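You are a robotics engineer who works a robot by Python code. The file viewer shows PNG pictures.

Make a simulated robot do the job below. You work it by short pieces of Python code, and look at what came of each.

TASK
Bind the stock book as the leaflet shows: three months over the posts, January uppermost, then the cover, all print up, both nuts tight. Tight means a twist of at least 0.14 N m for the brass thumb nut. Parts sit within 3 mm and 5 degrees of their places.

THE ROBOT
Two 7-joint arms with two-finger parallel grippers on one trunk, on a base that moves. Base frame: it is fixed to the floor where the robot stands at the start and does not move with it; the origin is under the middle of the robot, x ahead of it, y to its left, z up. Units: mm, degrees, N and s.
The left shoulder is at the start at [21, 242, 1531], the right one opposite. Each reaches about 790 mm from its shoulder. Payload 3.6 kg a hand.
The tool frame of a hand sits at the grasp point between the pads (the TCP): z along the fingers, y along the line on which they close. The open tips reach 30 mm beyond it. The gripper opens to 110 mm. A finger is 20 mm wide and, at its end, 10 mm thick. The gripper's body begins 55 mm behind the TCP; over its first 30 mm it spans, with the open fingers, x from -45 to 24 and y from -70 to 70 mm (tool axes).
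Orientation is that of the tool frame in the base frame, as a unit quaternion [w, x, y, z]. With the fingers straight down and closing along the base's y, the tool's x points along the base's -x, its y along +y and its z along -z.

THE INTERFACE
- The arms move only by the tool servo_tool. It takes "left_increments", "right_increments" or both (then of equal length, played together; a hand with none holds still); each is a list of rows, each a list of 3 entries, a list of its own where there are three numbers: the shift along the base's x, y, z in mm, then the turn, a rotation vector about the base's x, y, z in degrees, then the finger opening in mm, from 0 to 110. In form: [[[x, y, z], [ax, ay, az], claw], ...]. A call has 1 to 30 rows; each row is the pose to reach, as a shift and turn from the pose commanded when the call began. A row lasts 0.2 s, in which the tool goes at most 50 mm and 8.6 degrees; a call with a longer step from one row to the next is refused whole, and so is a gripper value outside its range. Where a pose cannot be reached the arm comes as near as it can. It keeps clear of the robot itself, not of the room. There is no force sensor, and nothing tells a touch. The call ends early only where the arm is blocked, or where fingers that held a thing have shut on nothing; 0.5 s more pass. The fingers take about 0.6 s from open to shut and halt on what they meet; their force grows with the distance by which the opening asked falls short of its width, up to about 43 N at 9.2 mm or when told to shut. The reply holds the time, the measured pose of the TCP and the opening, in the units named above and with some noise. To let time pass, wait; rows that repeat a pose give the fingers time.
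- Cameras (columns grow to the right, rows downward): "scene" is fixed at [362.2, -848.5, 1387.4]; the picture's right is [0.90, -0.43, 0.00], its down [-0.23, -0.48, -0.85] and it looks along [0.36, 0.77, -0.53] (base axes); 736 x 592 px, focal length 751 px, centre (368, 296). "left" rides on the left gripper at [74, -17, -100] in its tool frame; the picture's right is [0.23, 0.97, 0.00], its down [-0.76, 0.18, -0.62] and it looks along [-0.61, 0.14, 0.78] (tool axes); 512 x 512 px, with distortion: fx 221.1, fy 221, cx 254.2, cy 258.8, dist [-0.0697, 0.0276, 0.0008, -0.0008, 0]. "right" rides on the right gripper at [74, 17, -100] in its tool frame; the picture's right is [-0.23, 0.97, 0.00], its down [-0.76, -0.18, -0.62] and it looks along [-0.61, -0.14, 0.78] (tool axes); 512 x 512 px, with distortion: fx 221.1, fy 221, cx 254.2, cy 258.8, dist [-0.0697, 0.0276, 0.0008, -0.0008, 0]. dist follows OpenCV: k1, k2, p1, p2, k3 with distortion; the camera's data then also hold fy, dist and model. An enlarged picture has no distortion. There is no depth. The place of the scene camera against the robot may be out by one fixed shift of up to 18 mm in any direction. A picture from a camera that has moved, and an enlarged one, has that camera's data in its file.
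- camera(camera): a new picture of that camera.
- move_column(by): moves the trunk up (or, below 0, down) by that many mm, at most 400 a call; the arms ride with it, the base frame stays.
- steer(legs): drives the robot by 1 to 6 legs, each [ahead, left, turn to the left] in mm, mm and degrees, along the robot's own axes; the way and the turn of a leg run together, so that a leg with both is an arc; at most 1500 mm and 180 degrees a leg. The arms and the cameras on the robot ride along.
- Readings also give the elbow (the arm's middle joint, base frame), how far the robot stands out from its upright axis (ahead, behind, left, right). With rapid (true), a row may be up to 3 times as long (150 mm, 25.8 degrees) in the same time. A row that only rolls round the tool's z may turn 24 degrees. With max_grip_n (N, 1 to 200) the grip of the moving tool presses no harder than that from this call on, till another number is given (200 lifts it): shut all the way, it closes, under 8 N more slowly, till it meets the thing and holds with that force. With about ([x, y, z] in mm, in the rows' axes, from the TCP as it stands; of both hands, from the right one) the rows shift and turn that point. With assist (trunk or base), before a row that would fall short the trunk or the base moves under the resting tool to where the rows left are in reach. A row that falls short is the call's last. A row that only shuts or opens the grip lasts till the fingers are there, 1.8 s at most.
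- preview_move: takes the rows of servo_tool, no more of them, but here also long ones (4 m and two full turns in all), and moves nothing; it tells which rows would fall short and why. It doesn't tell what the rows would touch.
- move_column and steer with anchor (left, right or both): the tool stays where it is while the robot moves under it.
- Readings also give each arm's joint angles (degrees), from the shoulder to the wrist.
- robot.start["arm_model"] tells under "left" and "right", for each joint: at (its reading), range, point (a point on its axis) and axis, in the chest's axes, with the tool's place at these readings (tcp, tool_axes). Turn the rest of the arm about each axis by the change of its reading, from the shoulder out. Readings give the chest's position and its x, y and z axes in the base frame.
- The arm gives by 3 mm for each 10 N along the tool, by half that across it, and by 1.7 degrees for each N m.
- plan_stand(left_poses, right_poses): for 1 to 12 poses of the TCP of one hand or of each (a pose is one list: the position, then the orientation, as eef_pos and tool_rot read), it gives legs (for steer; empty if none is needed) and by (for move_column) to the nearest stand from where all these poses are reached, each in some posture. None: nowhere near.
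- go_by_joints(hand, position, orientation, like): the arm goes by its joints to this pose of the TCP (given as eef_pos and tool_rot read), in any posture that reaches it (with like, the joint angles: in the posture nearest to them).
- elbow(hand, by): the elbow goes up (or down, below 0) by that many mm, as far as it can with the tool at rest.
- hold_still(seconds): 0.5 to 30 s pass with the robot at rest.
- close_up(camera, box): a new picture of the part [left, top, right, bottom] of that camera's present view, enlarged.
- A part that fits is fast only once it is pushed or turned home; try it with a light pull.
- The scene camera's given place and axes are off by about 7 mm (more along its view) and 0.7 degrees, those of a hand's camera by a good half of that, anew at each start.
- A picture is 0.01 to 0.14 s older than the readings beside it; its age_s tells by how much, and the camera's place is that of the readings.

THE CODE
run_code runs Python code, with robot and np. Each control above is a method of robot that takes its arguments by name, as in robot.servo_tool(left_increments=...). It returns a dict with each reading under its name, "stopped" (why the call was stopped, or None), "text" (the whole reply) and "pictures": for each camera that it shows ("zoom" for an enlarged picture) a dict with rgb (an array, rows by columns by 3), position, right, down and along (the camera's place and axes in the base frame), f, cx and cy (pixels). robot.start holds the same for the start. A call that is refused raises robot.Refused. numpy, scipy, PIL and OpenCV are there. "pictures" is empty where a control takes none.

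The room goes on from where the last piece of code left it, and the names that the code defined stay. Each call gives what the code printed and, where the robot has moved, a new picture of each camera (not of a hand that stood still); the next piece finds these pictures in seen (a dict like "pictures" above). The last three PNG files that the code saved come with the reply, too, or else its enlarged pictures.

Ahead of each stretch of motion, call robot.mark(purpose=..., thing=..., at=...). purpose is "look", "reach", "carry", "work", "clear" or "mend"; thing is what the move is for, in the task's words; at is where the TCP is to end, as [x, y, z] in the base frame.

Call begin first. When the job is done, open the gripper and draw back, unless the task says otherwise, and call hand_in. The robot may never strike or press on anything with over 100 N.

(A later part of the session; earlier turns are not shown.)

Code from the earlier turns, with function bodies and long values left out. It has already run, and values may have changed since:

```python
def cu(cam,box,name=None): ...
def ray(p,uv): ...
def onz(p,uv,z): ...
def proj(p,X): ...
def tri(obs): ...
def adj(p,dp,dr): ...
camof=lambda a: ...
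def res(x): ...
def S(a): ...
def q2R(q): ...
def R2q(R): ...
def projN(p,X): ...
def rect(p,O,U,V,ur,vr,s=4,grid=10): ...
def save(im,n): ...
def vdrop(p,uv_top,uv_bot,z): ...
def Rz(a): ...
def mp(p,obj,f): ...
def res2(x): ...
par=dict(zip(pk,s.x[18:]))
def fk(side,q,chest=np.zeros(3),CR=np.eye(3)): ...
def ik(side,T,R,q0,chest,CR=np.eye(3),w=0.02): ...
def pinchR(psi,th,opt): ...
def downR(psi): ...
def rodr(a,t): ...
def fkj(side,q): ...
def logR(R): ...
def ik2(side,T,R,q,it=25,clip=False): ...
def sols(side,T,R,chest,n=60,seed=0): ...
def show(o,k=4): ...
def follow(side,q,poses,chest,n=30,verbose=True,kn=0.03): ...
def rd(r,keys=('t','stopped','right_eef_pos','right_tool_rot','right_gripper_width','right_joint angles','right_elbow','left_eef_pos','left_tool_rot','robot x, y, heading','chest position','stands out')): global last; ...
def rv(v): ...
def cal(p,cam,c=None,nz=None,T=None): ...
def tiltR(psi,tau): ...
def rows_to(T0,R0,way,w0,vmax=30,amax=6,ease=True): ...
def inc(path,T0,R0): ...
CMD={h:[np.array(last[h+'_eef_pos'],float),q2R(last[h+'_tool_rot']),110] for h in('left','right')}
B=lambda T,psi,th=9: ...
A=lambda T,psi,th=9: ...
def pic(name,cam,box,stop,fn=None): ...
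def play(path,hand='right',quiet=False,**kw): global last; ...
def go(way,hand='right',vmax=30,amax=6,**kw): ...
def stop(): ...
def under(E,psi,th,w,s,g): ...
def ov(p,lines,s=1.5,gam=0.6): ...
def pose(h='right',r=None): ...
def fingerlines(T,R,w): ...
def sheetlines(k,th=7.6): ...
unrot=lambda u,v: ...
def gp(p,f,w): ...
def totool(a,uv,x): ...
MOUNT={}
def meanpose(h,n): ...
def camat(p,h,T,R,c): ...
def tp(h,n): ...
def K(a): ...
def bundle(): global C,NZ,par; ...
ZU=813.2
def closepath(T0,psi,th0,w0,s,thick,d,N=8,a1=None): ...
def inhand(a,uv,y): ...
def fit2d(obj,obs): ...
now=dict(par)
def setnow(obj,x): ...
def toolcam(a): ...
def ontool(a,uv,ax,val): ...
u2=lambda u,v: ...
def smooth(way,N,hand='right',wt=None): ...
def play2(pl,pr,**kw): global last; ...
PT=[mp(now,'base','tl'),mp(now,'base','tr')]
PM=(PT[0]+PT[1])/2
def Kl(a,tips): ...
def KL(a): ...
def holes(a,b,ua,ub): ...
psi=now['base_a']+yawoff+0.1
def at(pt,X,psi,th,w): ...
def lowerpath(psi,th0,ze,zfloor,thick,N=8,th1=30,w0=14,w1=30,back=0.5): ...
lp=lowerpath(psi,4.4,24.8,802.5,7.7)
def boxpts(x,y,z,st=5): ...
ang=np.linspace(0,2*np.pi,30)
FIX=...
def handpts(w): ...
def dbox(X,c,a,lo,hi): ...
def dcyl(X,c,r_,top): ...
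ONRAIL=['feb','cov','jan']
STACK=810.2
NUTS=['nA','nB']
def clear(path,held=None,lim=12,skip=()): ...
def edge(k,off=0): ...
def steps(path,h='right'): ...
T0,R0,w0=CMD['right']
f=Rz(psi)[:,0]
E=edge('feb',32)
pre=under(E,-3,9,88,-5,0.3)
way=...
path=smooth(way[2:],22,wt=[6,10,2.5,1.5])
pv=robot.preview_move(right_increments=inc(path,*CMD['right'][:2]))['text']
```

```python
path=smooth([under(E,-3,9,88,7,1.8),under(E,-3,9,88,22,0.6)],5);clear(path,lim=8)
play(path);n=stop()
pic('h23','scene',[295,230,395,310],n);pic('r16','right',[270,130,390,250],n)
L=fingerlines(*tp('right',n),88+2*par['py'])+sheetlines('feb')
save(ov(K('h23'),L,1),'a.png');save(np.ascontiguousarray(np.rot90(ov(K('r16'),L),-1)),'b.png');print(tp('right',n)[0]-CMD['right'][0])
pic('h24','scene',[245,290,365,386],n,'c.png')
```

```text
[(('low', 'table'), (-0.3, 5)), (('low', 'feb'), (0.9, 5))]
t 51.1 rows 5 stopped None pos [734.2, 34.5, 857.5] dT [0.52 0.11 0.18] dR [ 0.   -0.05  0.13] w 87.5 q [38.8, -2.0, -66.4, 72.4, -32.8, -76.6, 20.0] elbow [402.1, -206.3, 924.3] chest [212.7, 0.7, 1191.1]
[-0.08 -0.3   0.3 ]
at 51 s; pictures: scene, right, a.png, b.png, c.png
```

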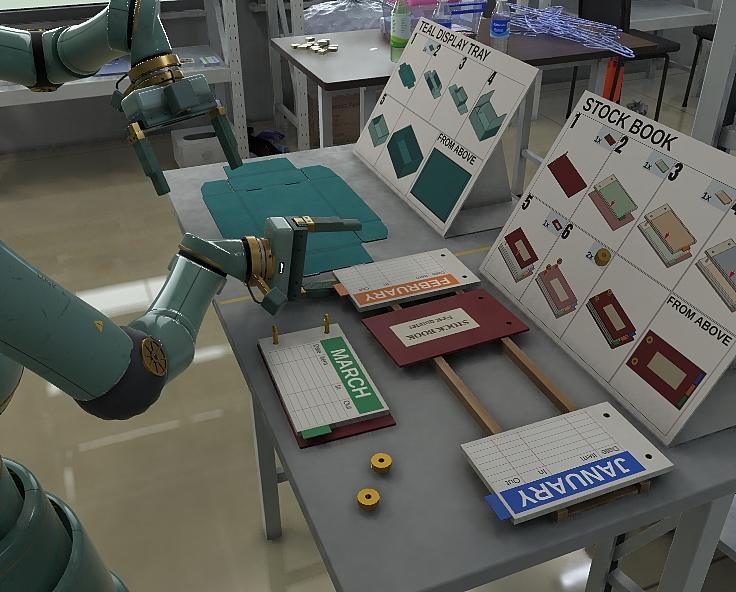

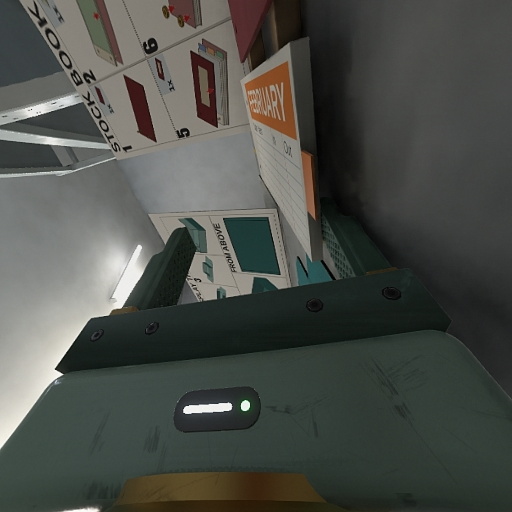

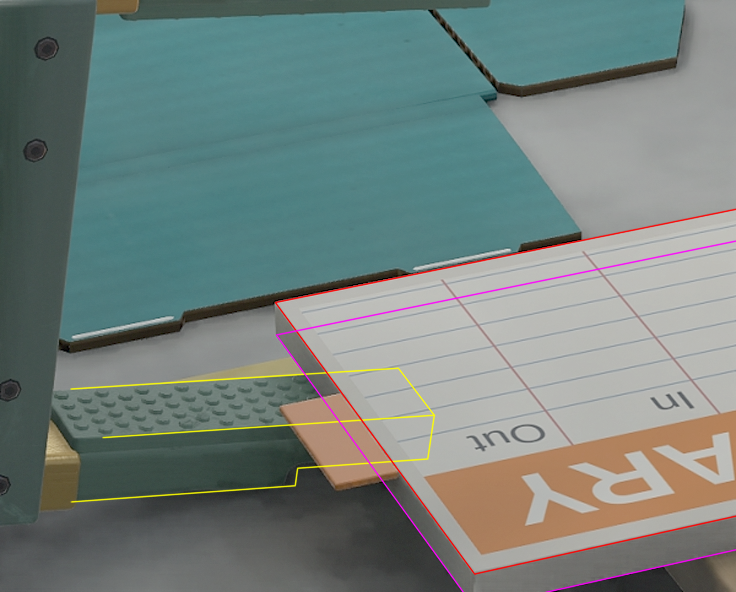

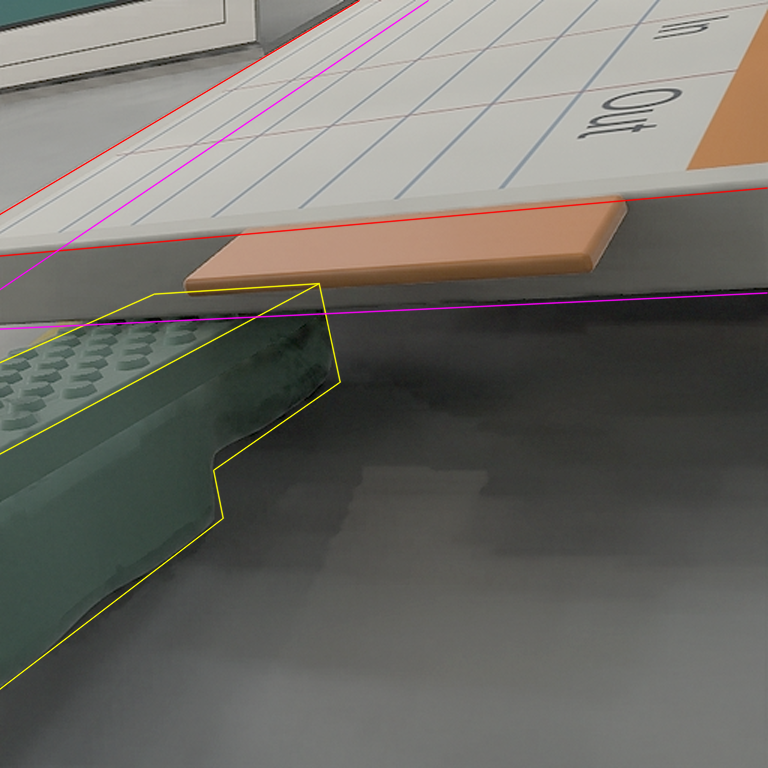

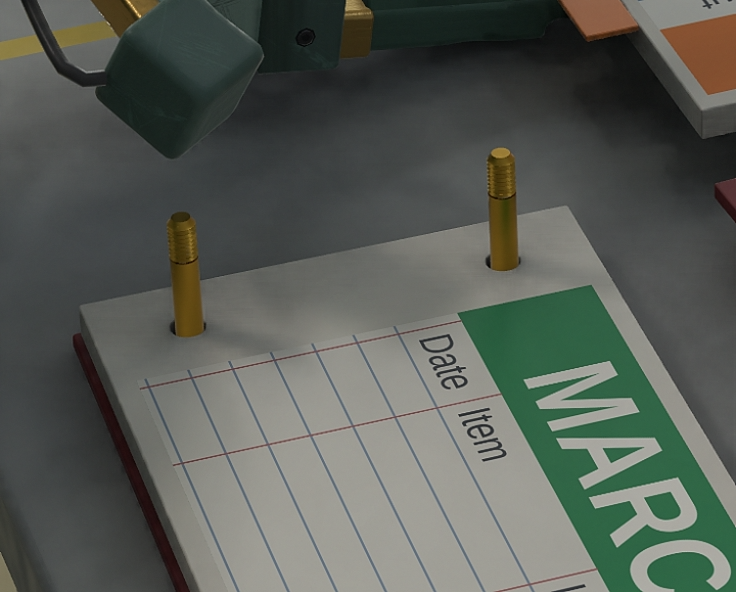

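```python
setnow('base',fit2d('base',[('h24','tl',(180.5,216.5)),('h24','tr',(500.5,153.5))]))
def closepath(T0,psi,th0,w0,s,thick,d,N=6,wl=20):
    R0=pinchR(psi,th0,'A');E0=T0+R0@[0,w0/2,30-s];f=Rz(psi)[:,0];Pv=E0+d*f;Pv[2]=ZU
    a1=np.degrees(np.arcsin(((w0-thick)/2-0.5)/d));out=[]
    for i in range(1,N+1):
        u=i/N;a=np.radians(a1*u);w=w0+(thick-w0)*u;R=pinchR(psi,th0+(a1-th0)*u,'A')
        out.append((Pv-d*np.cos(a)*f+[0,0,d*np.sin(a)]-R@[0,w/2,30-s],R,w0+(wl-w0)*u))
    return out,a1
cp,a1=closepath(CMD['right'][0],-3,9,88,22,7.7,155);print(a1,[c[0] for c in cp])
play(cp,quiet=True);print(last['t'],last['right_gripper_width'])
play([(cp[-1][0],cp[-1][1],0)]);n=stop()
p=pic('r17','right',[200,70,330,260],n);save(np.ascontiguousarray(np.rot90(ov(p,[],1.5),-1)),'a.png')
pic('h25','scene',[310,220,490,330],n,'b.png')
```

```text
base [638.49 -70.12  84.59] was [638.69 -74.45  84.97] res [-0.1  0.   0.1 -0. ]
14.821376442429658 [array([733.42,  34.4 , 858.01]), array([733.23,  34.41, 858.13]), array([733.11,  34.42, 858.25]), array([733.04,  34.42, 858.38]), array([733.04,  34.42, 858.51]), array([733.11,  34.42, 858.62])]
52.5 19.8
t 53.4 rows 1 stopped None pos [733.2, 34.5, 860.0] dT [0.09 0.08 1.38] dR [ 0.03 -0.05  0.16] w 7.2 q [39.2, -1.9, -64.7, 75.5, -24.3, -78.1, 14.0] elbow [402.7, -204.7, 928.5] chest [212.3, 0.7, 1191.4]
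at 53 s; pictures: scene, right, a.png, b.png
```

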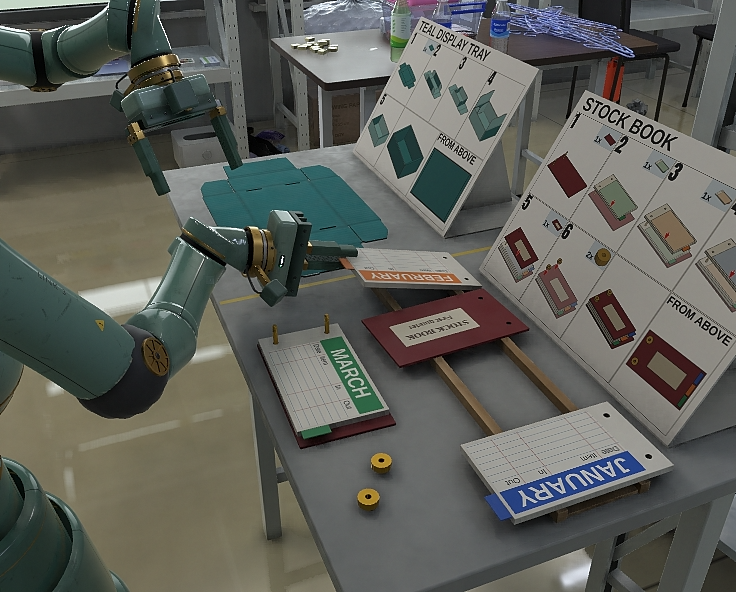

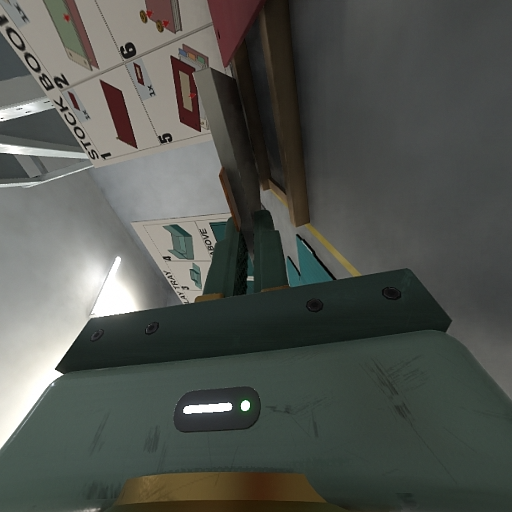

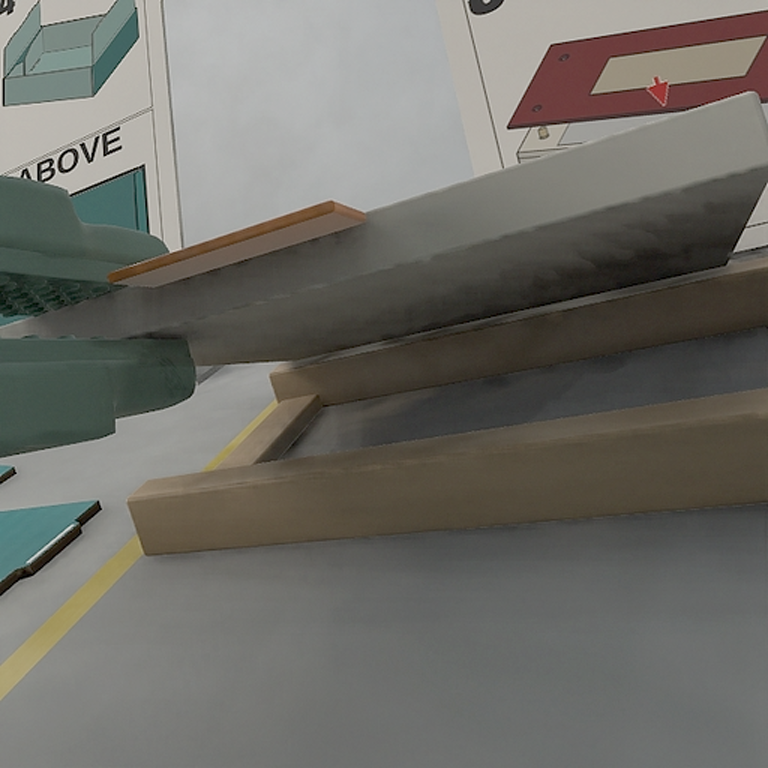

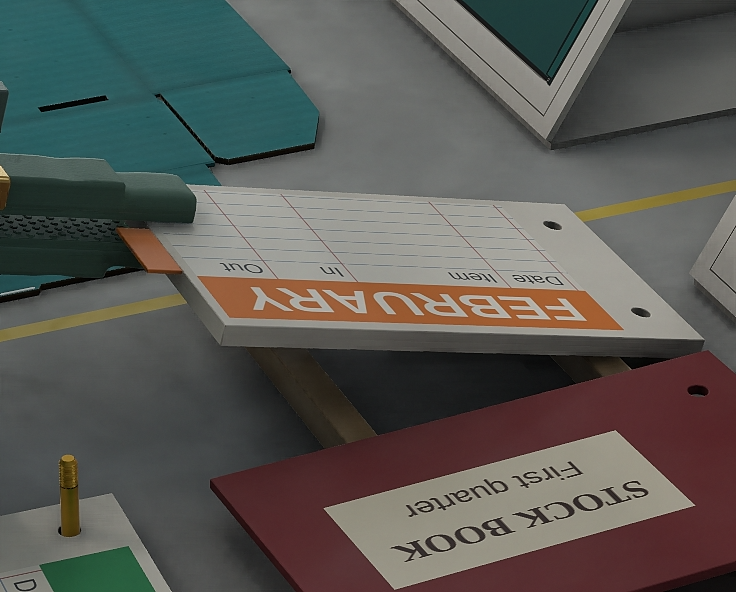

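```python
print([inhand('h25',uv,-3.85) for uv in[(552.5,225),(640,312),(223,330)]])
ONRAIL.remove('feb')
robot.mark(purpose='carry',thing='February',at=[590,-250,865])
T0=CMD['right'][0]
play(smooth([(T0+[-9,0,30],pinchR(-3,6,'A'),0)],5));n=stop()
p=pic('r18','right',[200,70,330,260],n);save(np.ascontiguousarray(np.rot90(ov(p,[],1.5),-1)),'a.png')
pic('h26','scene',[310,190,490,300],n,'b.png');pic('l12','left',[280,180,400,300],n,'c.png')
```

```text
[array([ -3.24,  -3.85, 185.56]), array([ 66.91,  -3.85, 184.66]), array([90.73, -3.85,  7.47])]
t 54.7 rows 5 stopped None pos [724.5, 34.4, 889.8] dT [ 0.39 -0.02  1.18] dR [0.2  0.07 0.23] w 7.2 q [38.5, -0.6, -66.6, 78.8, -32.6, -80.1, 18.2] elbow [399.4, -210.8, 927.8] chest [212.5, 0.7, 1191.4]
at 55 s; pictures: scene, right, a.png, b.png, c.png
```

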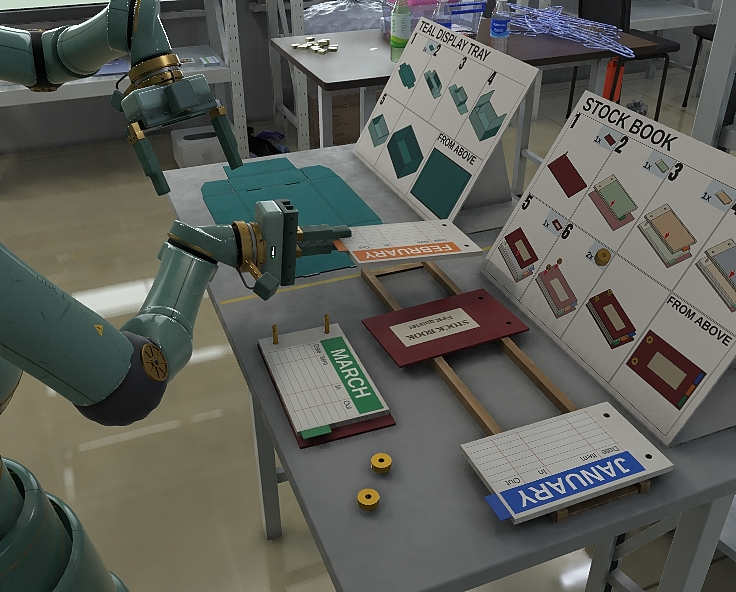

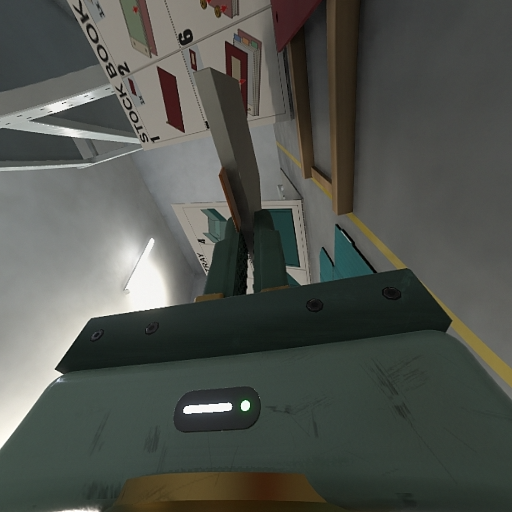

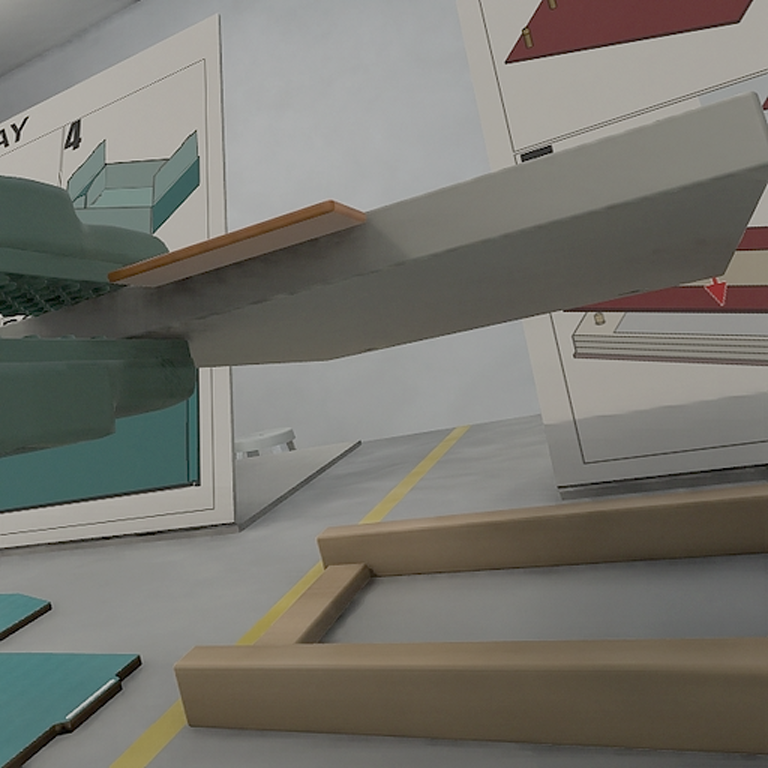

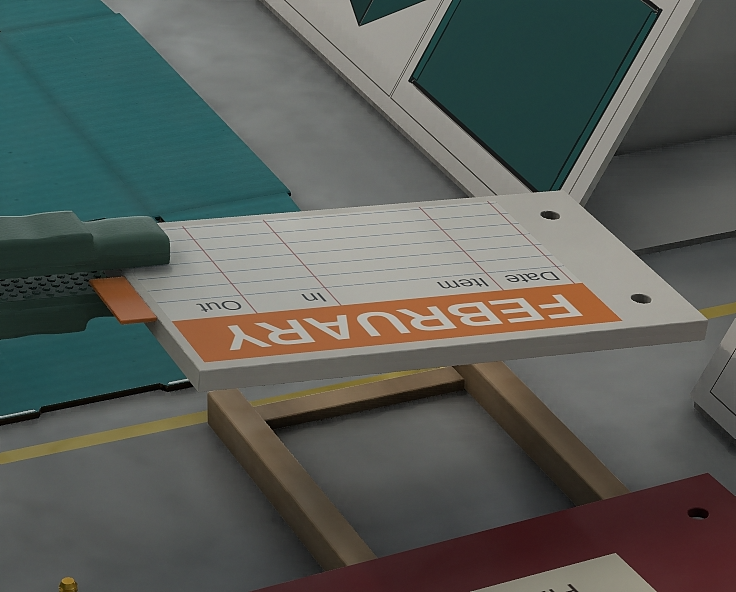

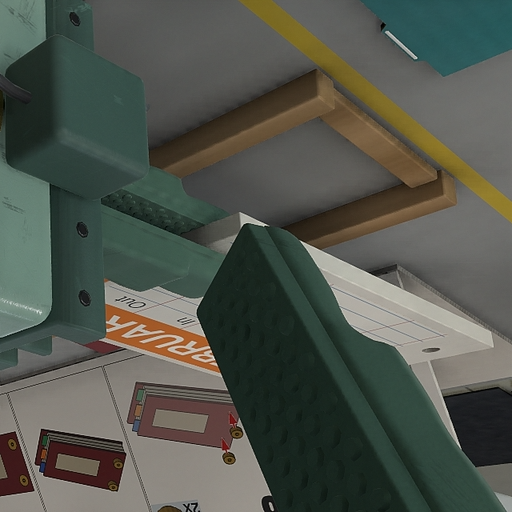

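```python
T,R,_=CMD['right']
X,e=tri([(K('h26'),(549.5,215)),(KL('l12'),(431,350))]);print(R.T@(X-T),e)
def inhandc(a,uv,y):
    T,R,_=CMD['right'];o,d=ray(K(a),uv);o=R.T@(o-T);d=R.T@d;return o+d*(y-o[1])/d[1]
yy=(R.T@(X-T))[1];hl,hr=inhandc('h26',(549.5,215),yy),inhandc('h26',(640,298.5),yy+0.2);print(hl,hr)
def hover(hl,hr,thick,th,gap):
    global PT,PM
    PT=[mp(now,'base','tl'),mp(now,'base','tr')];PM=(PT[0]+PT[1])/2
    yo=np.degrees(np.arctan2(hl[2]-hr[2],hr[0]-hl[0]));hmid=(hl+hr)/2+[0,thick/2,0];psi=now['base_a']+yo
    held=hmid+boxpts((-57,57),(-thick/2,thick/2),(-175,17.5))@rv([0,yo,0]).T
    return hmid,psi,at(hmid,PM+[0,0,gap+thick/2],psi,th,0),held
hmid,psi,hv,held=hover(hl,hr,7.7,6.5,5);print(psi,hv[0])
way=[(T+[-6,-22,13],pinchR(0,5,'A'),0),(np.array([660,-165,900]),pinchR(42,5,'A'),0),(hv[0]+[5,4,10],pinchR(psi-4,6,'A'),0),hv]
path=smooth(way,20,wt=[1.5,8,8,2]);print(steps(path));clear(path,held)
pv=robot.preview_move(right_increments=inc(path,*CMD['right'][:2]))['text'];print(pv)
```

```text
[ -3.97  -4.16 185.25] [0.7, 0.7]
[ -2.55  -4.16 184.23] [ 67.47  -3.96 183.77]
84.96852483507968 [ 590.12 -249.41  868.05]
(np.float64(34.0), np.float64(8.1))
[(('held', 'tl'), (4.7, 20)), (('held', 'tr'), (4.7, 20))]
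every row is in reach
at 55 s; pictures: scene
```

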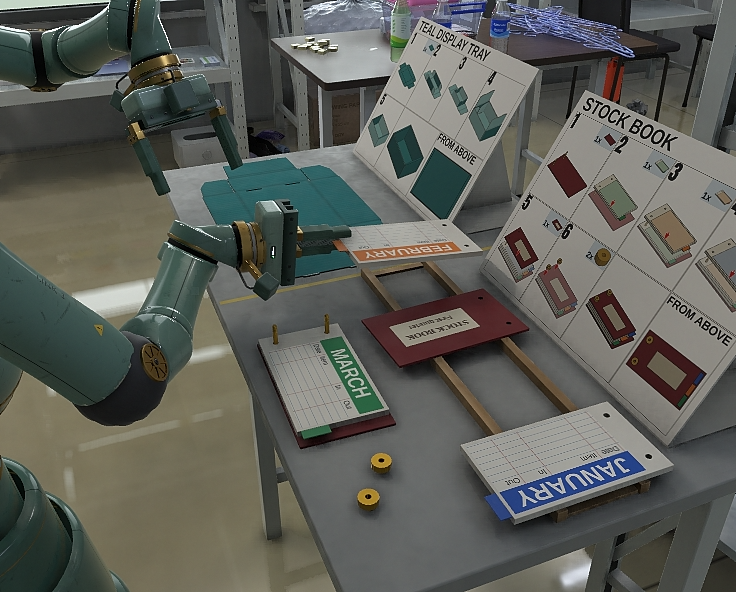

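```python
path=smooth(way,22,wt=[1.5,8,8,2])
robot.mark(purpose='carry',thing='February',at=(hv[0]-[0,0,8]).round(1).tolist())
play(path);n=stop()
def views(tag):
    pic('h'+tag,'scene',[245,280,365,376],n,'a.png');pic('l'+tag,'left',[195,175,275,255],n,'b.png')
    p=pic('r'+tag,'right',[215,110,315,210],n);save(np.ascontiguousarray(np.rot90(ov(p,[],1.2),-1)),'c.png')
views('F1')
```

```text
t 59.4 rows 22 stopped None pos [589.9, -248.3, 868.0] dT [-0.22  1.11 -0.05] dR [-0.06  0.29  0.06] w 7.0 q [73.9, 60.5, -114.7, 81.6, -147.0, -74.7, 151.2] elbow [384.5, -496.8, 1102.5] chest [212.4, 0.5, 1191.6]
at 59 s; pictures: scene, right, a.png, b.png, c.png
```

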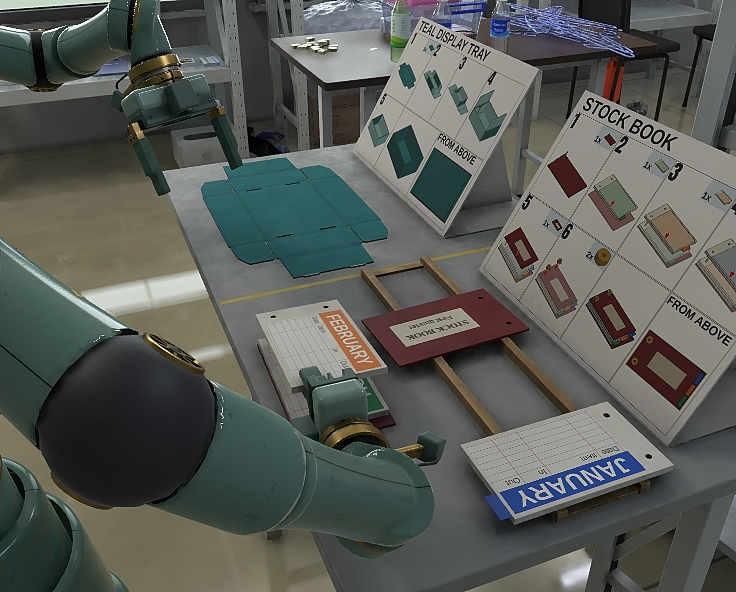

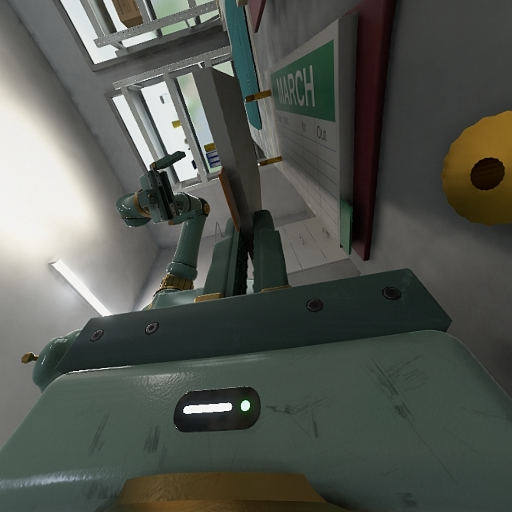

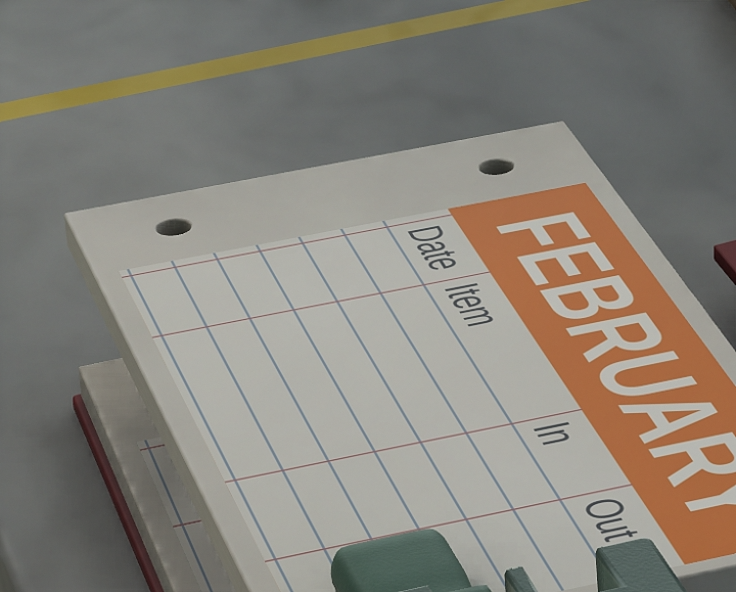

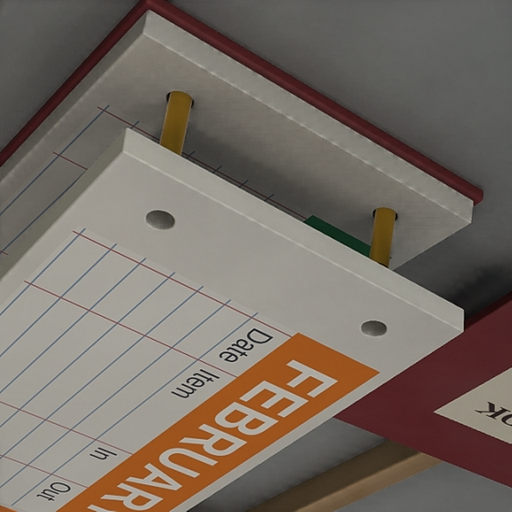

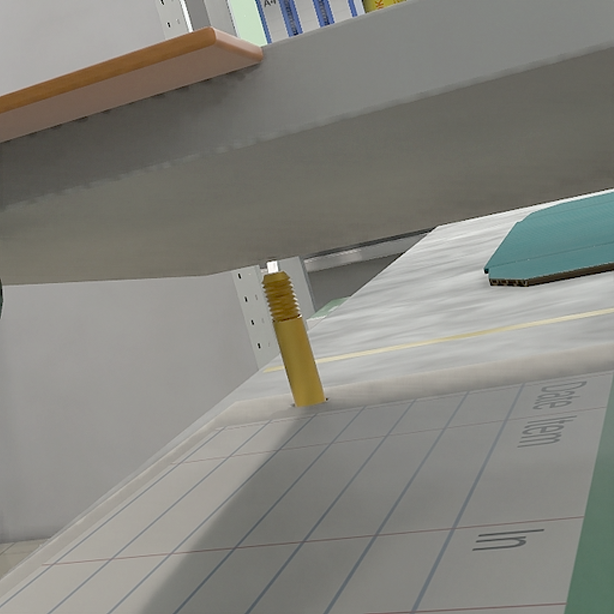

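```python
H=holes('hF1','lF1',[(173.5,227),(496.5,166.5)],[(160.5,219.5),(373.5,328)])
T,R,_=CMD['right'];hl,hr=[R.T@(h-T) for h in H];print(hl,hr)
hmid,psi,hv,held=hover(hl,hr,7.7,6.5,5);print(psi)
way=[at(hmid,PM+[0,0,3.85+1],psi,6.6,0),at(hmid,PM+[0,0,3.85-5],psi,7.4,0),at(hmid,PM+[0,0,3.85-16],psi,10.1,0)]
ins=smooth(way,6,wt=[5,6,11]);clear(ins)
sv=list(CMD['right']);CMD['right']=list(ins[-1]);ze=hmid[2]-174.2;print(ze)
for th1 in(30,22):
    lp=lowerpath(psi,10.1,ze,810.2,7.7,N=6,th1=th1,w0=14,w1=34)
    print(robot.preview_move(right_increments=inc(ins+lp,*sv[:2]))['text'])
CMD['right']=sv
def simq(path,q=None,h='right',every=1):
    q=np.array(last[h+'_joint angles']) if q is None else q;CR=np.array(last['chest axes']).T;CH=np.array(last['chest position'])
    for i,(T,R,w) in enumerate(path):
        q,e,P=ik2(h,CR.T@(T-CH),CR.T@R,q,clip=True)
        if i%every==0 or i==len(path)-1:print(i,np.round(q),round(e,1),np.round(CR@P[3]+CH))
    return q
simq(ins+lp,every=3)
```

```text
hole top - post tip [ 0.16  1.8  11.75] [0.2, 0.2]
hole top - post tip [ 0.2   1.38 11.52] [0.2, 0.2]
spacing 70.1460431896573 yaw 84.25371433483625 posts 84.59424999664515
[ -2.57  -3.32 185.7 ] [ 67.57  -3.   184.85]
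85.28370569954464
[(('body', 'nA'), (8.0, 3))]
11.076613094022491
body corner z [np.float64(815.6), np.float64(819.2), np.float64(822.5), np.float64(825.7), np.float64(828.3), np.float64(828.9)] edge [ 591.91 -239.47  850.77] [ 591.87 -239.97  829.62]
every row is in reach
body corner z [np.float64(814.3), np.float64(815.7), np.float64(816.3), np.float64(816.8), np.float64(817.2), np.float64(816.4)] edge [ 591.91 -239.47  850.77] [ 591.87 -239.97  827.86]
every row is in reach
0 [  73.   60. -115.   80. -147.  -76.  151.] 0.1 [ 389. -498. 1103.]
3 [  74.   60. -115.   80. -148.  -74.  151.] 0.1 [ 391. -497. 1103.]
6 [  76.   60. -117.   82. -151.  -70.  151.] 0.1 [ 391. -499. 1108.]
9 [  80.   61. -120.   86. -159.  -61.  152.] 0.0 [ 392. -502. 1122.]
11 [  83.   61. -123.   88. -162.  -57.  153.] 0.3 [ 395. -501. 1128.]
at 59 s; pictures: scene
```

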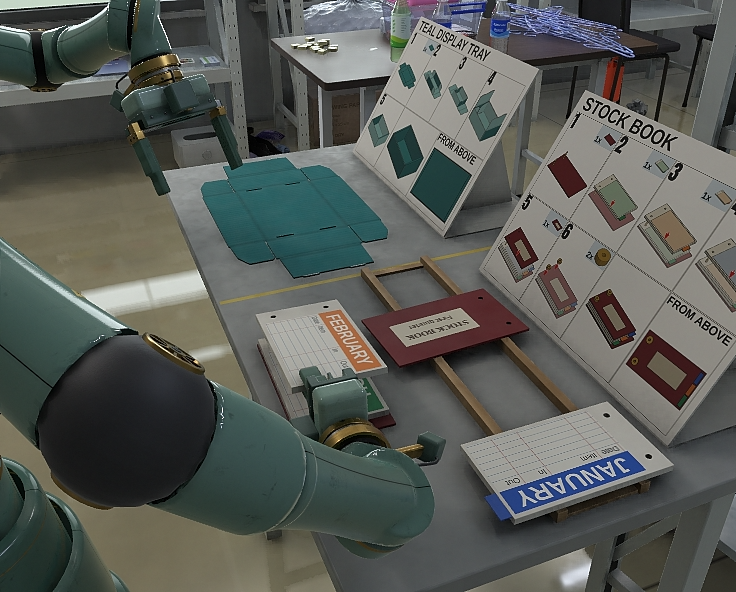

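```python
play(ins);n=stop();views('F2')
```

```text
t 60.9 rows 6 stopped None pos [589.7, -249.6, 860.3] dT [-1.41 -0.48  0.7 ] dR [ 0.35 -0.11  0.01] w 7.0 q [78.2, 59.5, -120.6, 81.8, -146.8, -72.2, 149.3] elbow [395.6, -496.3, 1112.9] chest [212.6, 0.4, 1191.1]
at 61 s; pictures: scene, right, a.png, b.png, c.png
```

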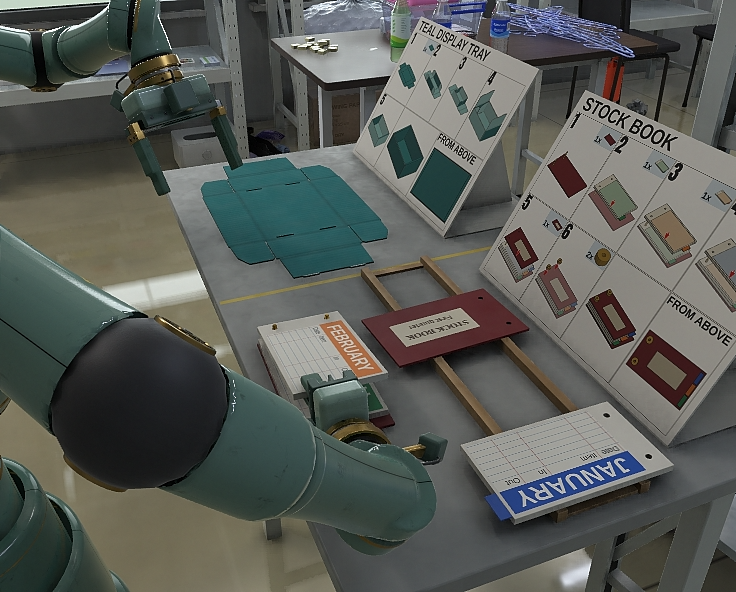

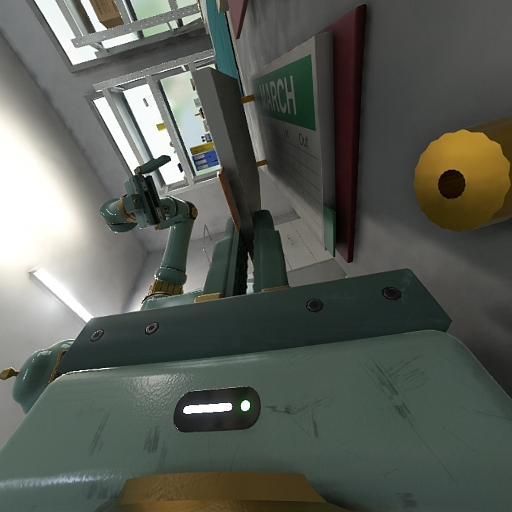

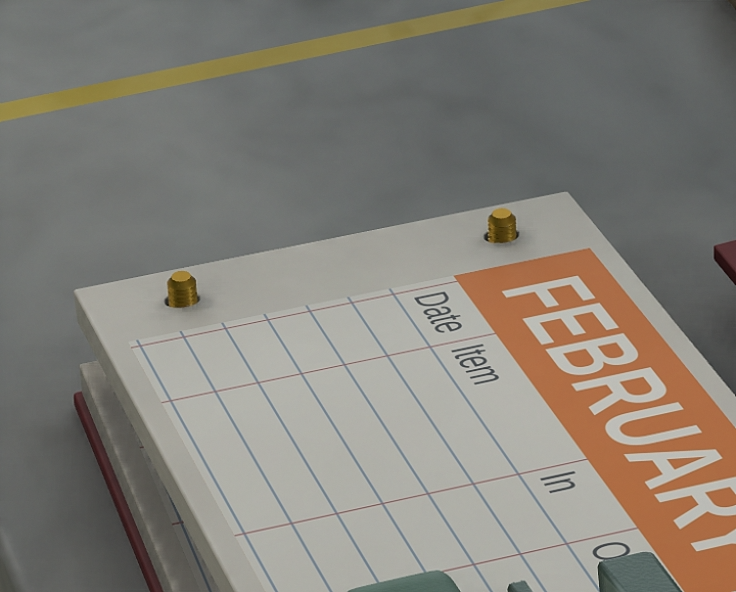

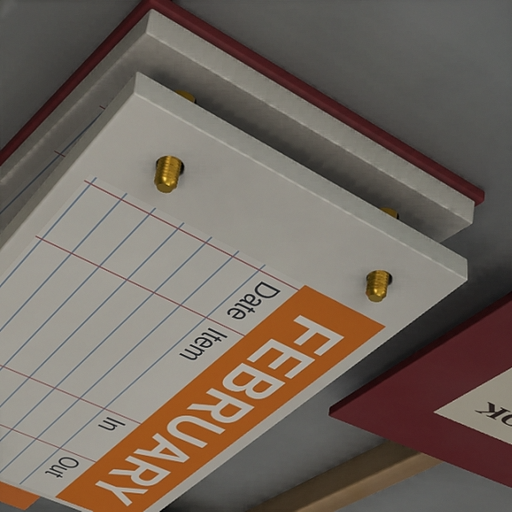

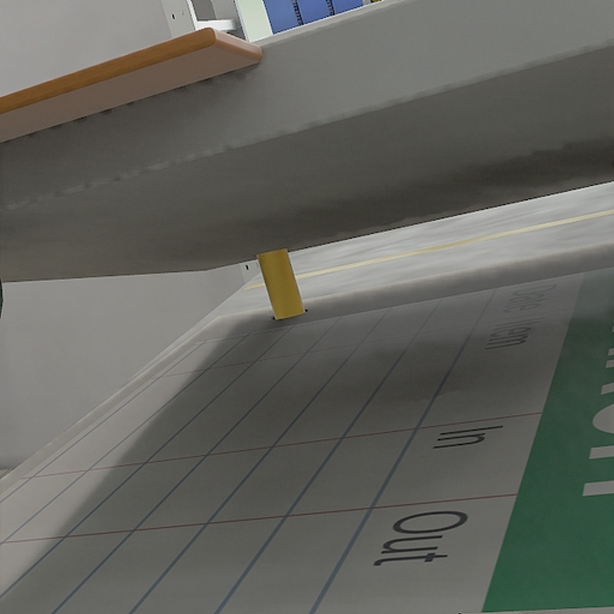

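```python
def release(psi,th0,ze,zfloor,thick,name,th1=27,w1=30):
    lp=lowerpath(psi,th0,ze,zfloor,thick,N=6,th1=th1,w0=15,w1=w1)
    T1,R1,w=lp[-1];f=Rz(psi)[:,0];s=(30-ze)*np.cos(np.radians(th1))
    out=[(T1-f*(s+9),R1,w),(T1-f*(s+24)+[0,0,14],R1,w)]
    pv=robot.preview_move(right_increments=inc(lp+out,*CMD['right'][:2]))['text'];print(pv)
    if not pv.startswith('every'):return False
    robot.mark(purpose='carry',thing=name,at=T1.round(1).tolist())
    if play([(CMD['right'][0],CMD['right'][1],15)]+lp)['stopped']:return False
    robot.mark(purpose='clear',thing=name,at=out[1][0].round(1).tolist())
    p=smooth(out,8,wt=[3,1.3]);clear(p,lim=6);play(p);return True
release(psi,10.1,ze,810.2,7.7,'February');n=stop();STACK=818
pic('h27','scene',[245,290,365,386],n,'a.png');pic('l13','left',[165,165,285,285],n,'b.png')
```

```text
body corner z [np.float64(815.2), np.float64(817.4), np.float64(819.2), np.float64(821.0), np.float64(821.3), np.float64(823.4)] edge [ 591.9  -239.56  850.28] [ 591.86 -240.06  829.  ]
every row is in reach
t 63.0 rows 7 stopped None pos [591.2, -242.9, 848.2] dT [-0.41  0.21  0.81] dR [-0.02 -0.15 -0.08] w 30.5 q [92.8, 59.6, -133.5, 91.7, -161.9, -50.5, 150.6] elbow [406.9, -500.4, 1151.7] chest [212.5, 0.4, 1191.5]
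[(('low', 'book'), (1.3, 3))]
t 64.8 rows 8 stopped None pos [587.5, -284.0, 862.8] dT [-0.75 -0.17  1.41] dR [-0.01  0.01 -0.12] w 30.4 q [96.4, 63.9, -136.0, 89.7, -162.6, -57.8, 154.4] elbow [388.8, -514.7, 1159.3] chest [212.3, 0.4, 1191.6]
at 65 s; pictures: scene, right, a.png, b.png
```

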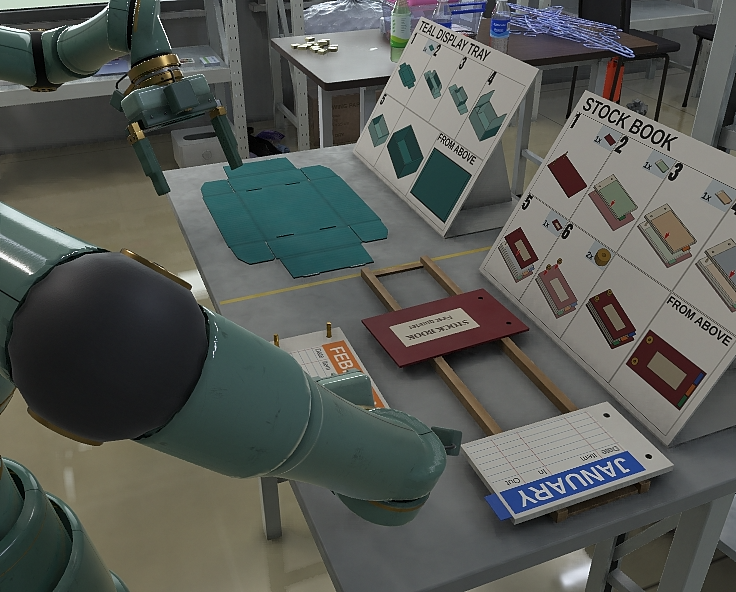

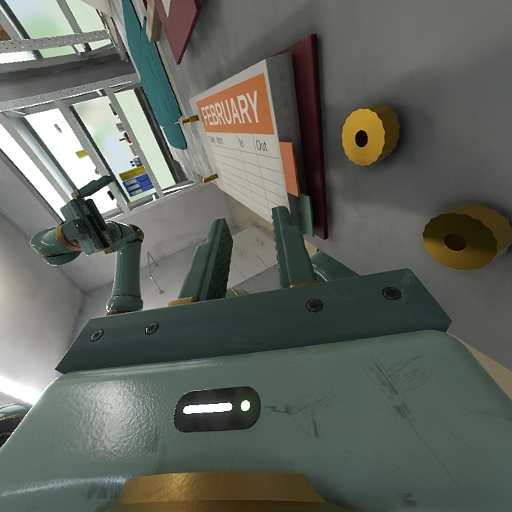

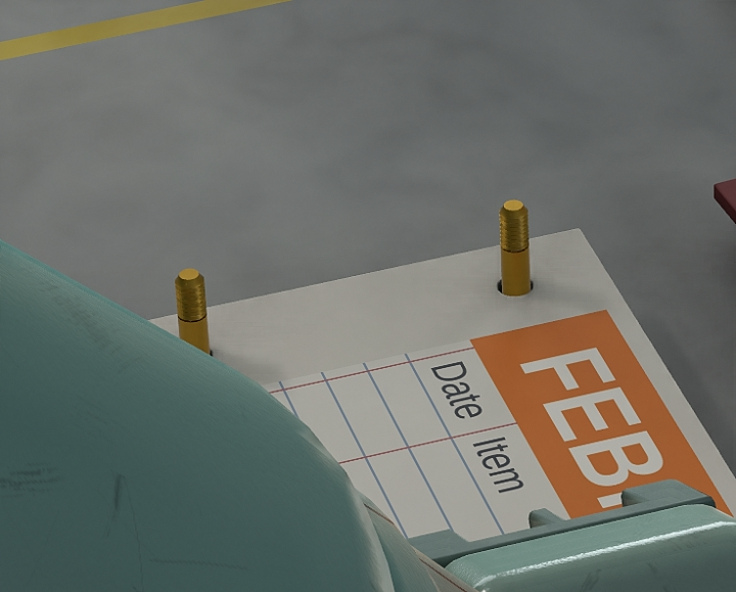

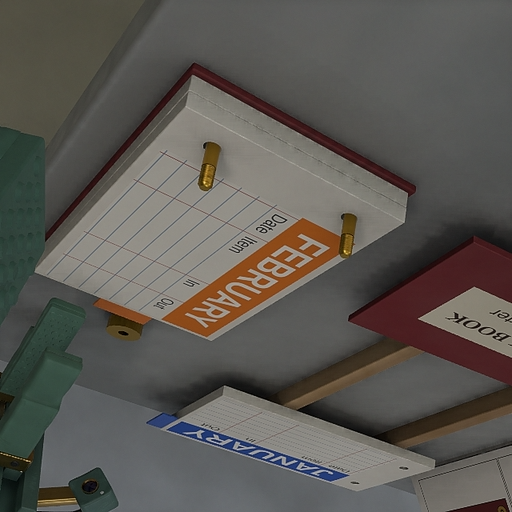

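```python
setnow('base',fit2d('base',[('h27','tl',(189,274)),('h27','tr',(513,205))]))
print([proj(KL('l13'),mp(now,'base',f)) for f in('tl','tr')])
T0,R0,w0=CMD['right']
E=edge('jan',-4);pre=under(E,-3.2,9,88,-5,0.8)
way=[(np.array([620,-330,882]),pinchR(52,17,'A'),55),(pre[0]+[-8,3,14],pinchR(1,9,'A'),88),pre]
path=smooth(way,18,wt=[5,7.5,1.8]);print(steps(path));clear(path);simq(path,every=4)
pv=robot.preview_move(right_increments=inc(path,*CMD['right'][:2]))['text'];print(pv)
```

```text
base [633.21 -90.2   85.74] was [638.69 -74.45  84.97] res [ 0.1 -0.  -0.1  0. ]
[array([205.62, 185.46]), array([345.39, 253.57])]
(np.float64(15.6), np.float64(9.1))
[(('low', 'table'), (3.8, 18)), (('low', 'jan'), (4.6, 18)), (('body', 'nA'), (8.0, 18)), (('low', 'book'), (10.5, 1))]
0 [  96.   64. -135.   89. -161.  -58.  154.] 0.1 [ 385. -513. 1161.]
4 [  90.   72. -129.   94. -150.  -49.  145.] 0.0 [ 344. -532. 1154.]
8 [  72.   78. -112.  101. -107.  -36.  104.] 0.1 [ 306. -542. 1140.]
12 [  60.   74. -102.  105.  -48.  -55.   66.] 0.0 [ 318. -533. 1113.]
16 [  58.   69. -100.  102.  -36.  -63.   63.] 0.1 [ 335. -522. 1095.]
17 [  58.   68. -100.  101.  -36.  -63.   63.] 0.0 [ 336. -521. 1093.]
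every row is in reach
at 65 s; pictures: scene
```

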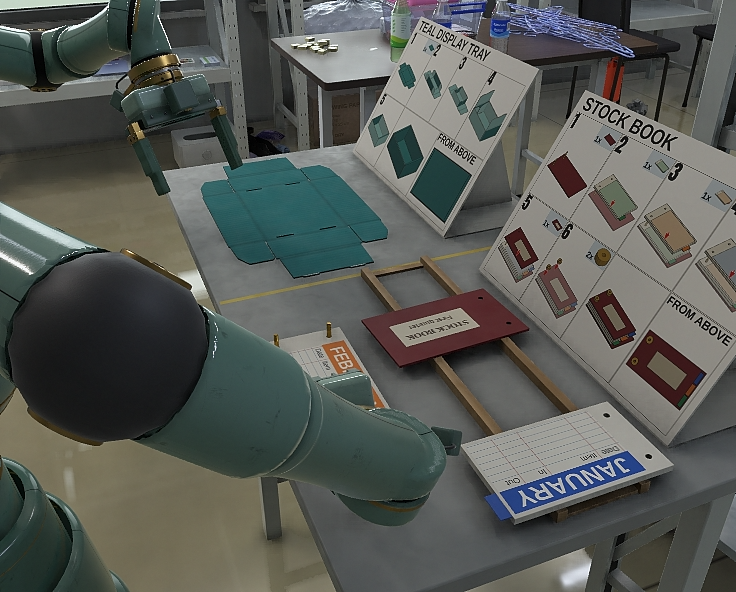

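```python
path=smooth(way,20,wt=[5,7.5,1.8]);print(steps(path))
robot.mark(purpose='reach',thing='January',at=under(E,-3.2,9,88,21,0.6)[0].round(1).tolist())
play(path);n=stop()
pic('h28','scene',[410,430,530,520],n);pic('r19','right',[270,130,390,250],n)
L=fingerlines(*tp('right',n),88+2*par['py'])+sheetlines('jan')
save(ov(K('h28'),L,1),'a.png');save(np.ascontiguousarray(np.rot90(ov(K('r19'),L),-1)),'b.png');print(tp('right',n)[0]-CMD['right'][0])
```

```text
(np.float64(14.1), np.float64(8.2))
t 69.1 rows 20 stopped None pos [684.1, -401.4, 861.9] dT [ 0.16 -0.61  0.56] dR [0.04 0.12 0.04] w 88.5 q [60.6, 68.7, -103.2, 102.2, -34.7, -64.5, 63.5] elbow [337.5, -520.9, 1096.2] chest [212.5, 0.4, 1190.8]
[-0.7  -0.45  0.35]
at 69 s; pictures: scene, right, a.png, b.png
```

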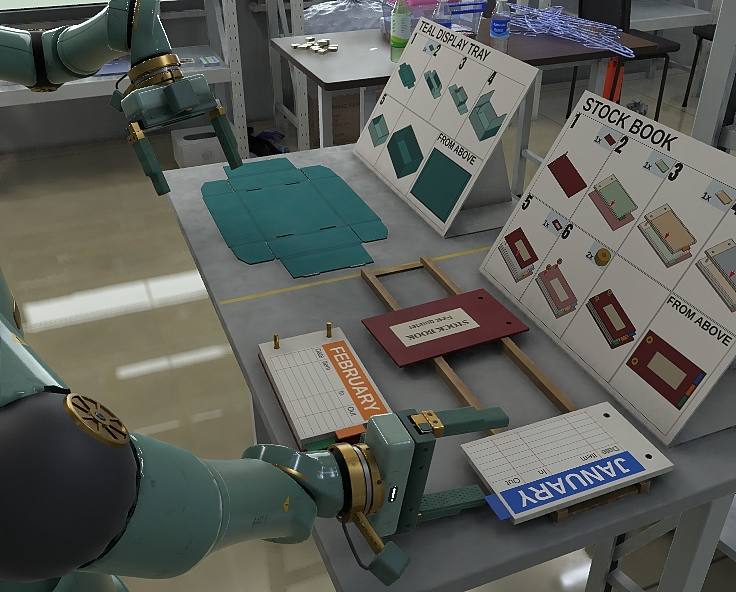

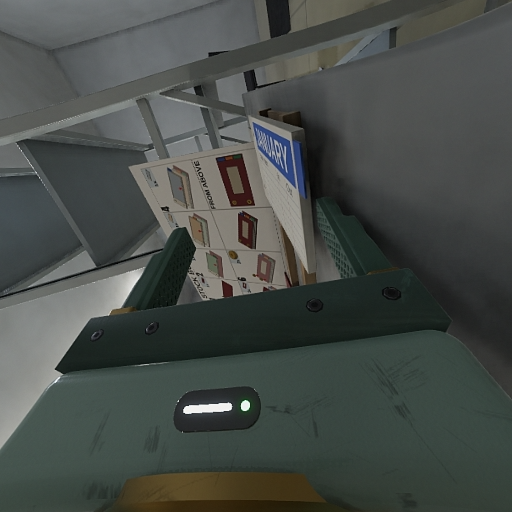

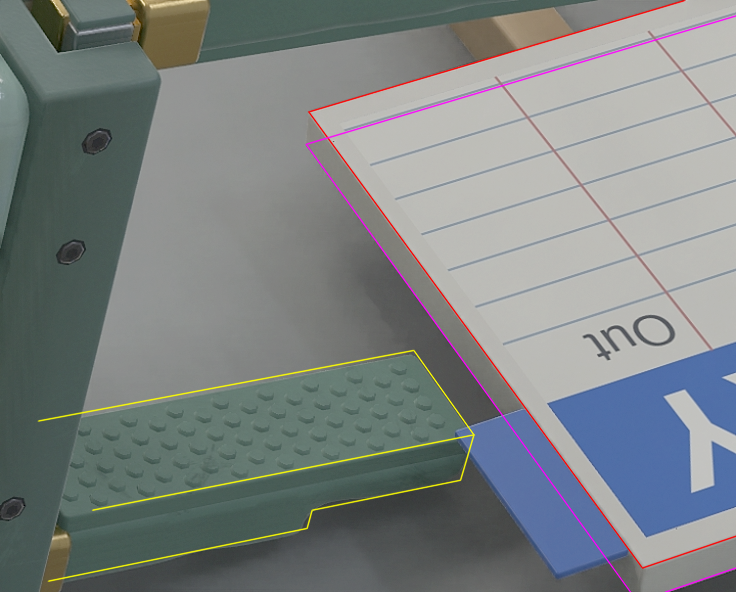

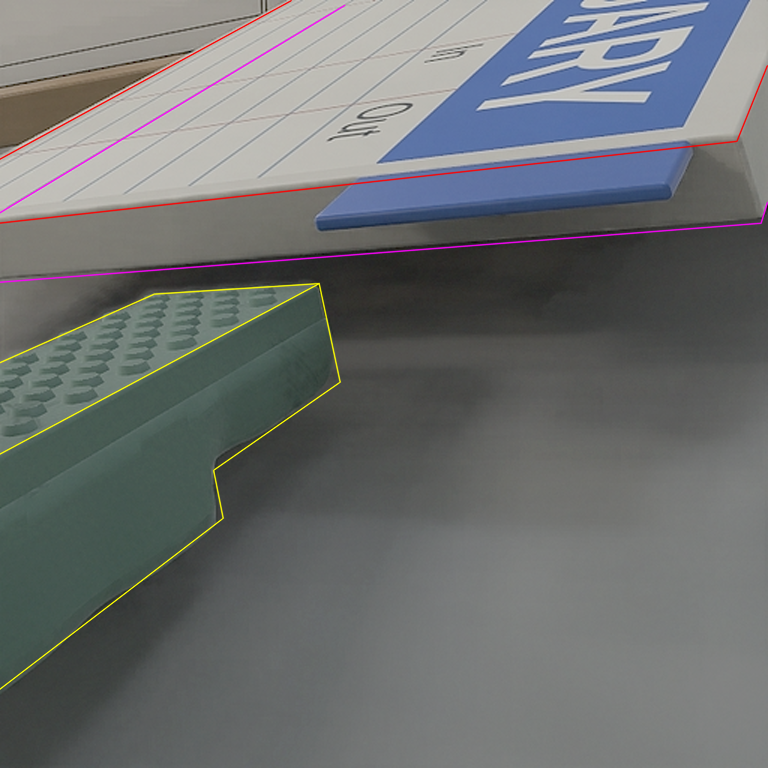

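```python
path=smooth([under(E,-3.2,9,88,7,1.7),under(E,-3.2,9,88,21,0.4)],5)
play(path)
cp,a1=closepath(CMD['right'][0],-3.2,9,88,21,7.7,155);clear(cp,skip=['jan'],lim=8)
play(cp+[(cp[-1][0],cp[-1][1],0)]);
t1=last['t'];n=stop()
p=pic('r20','right',[200,70,330,260],n);save(np.ascontiguousarray(np.rot90(ov(p,[],1.2),-1)),'a.png')
```

```text
t 70.5 rows 5 stopped None pos [708.6, -400.7, 858.9] dT [-1.04  1.52  1.23] dR [-0.01  0.18  0.1 ] w 88.0 q [61.6, 65.5, -102.0, 97.0, -34.8, -61.0, 63.1] elbow [354.4, -516.3, 1090.1] chest [212.4, 0.6, 1190.8]
[(('low', 'table'), (3.2, 1))]
t 72.6 rows 7 stopped None pos [708.9, -402.2, 859.2] dT [-0.19 -0.01  0.33] dR [ 0.11 -0.4   0.12] w 7.1 q [64.4, 67.3, -102.6, 99.6, -29.2, -55.4, 56.1] elbow [352.0, -518.9, 1101.0] chest [212.5, 0.6, 1190.8]
at 73 s; pictures: scene, right, a.png
```

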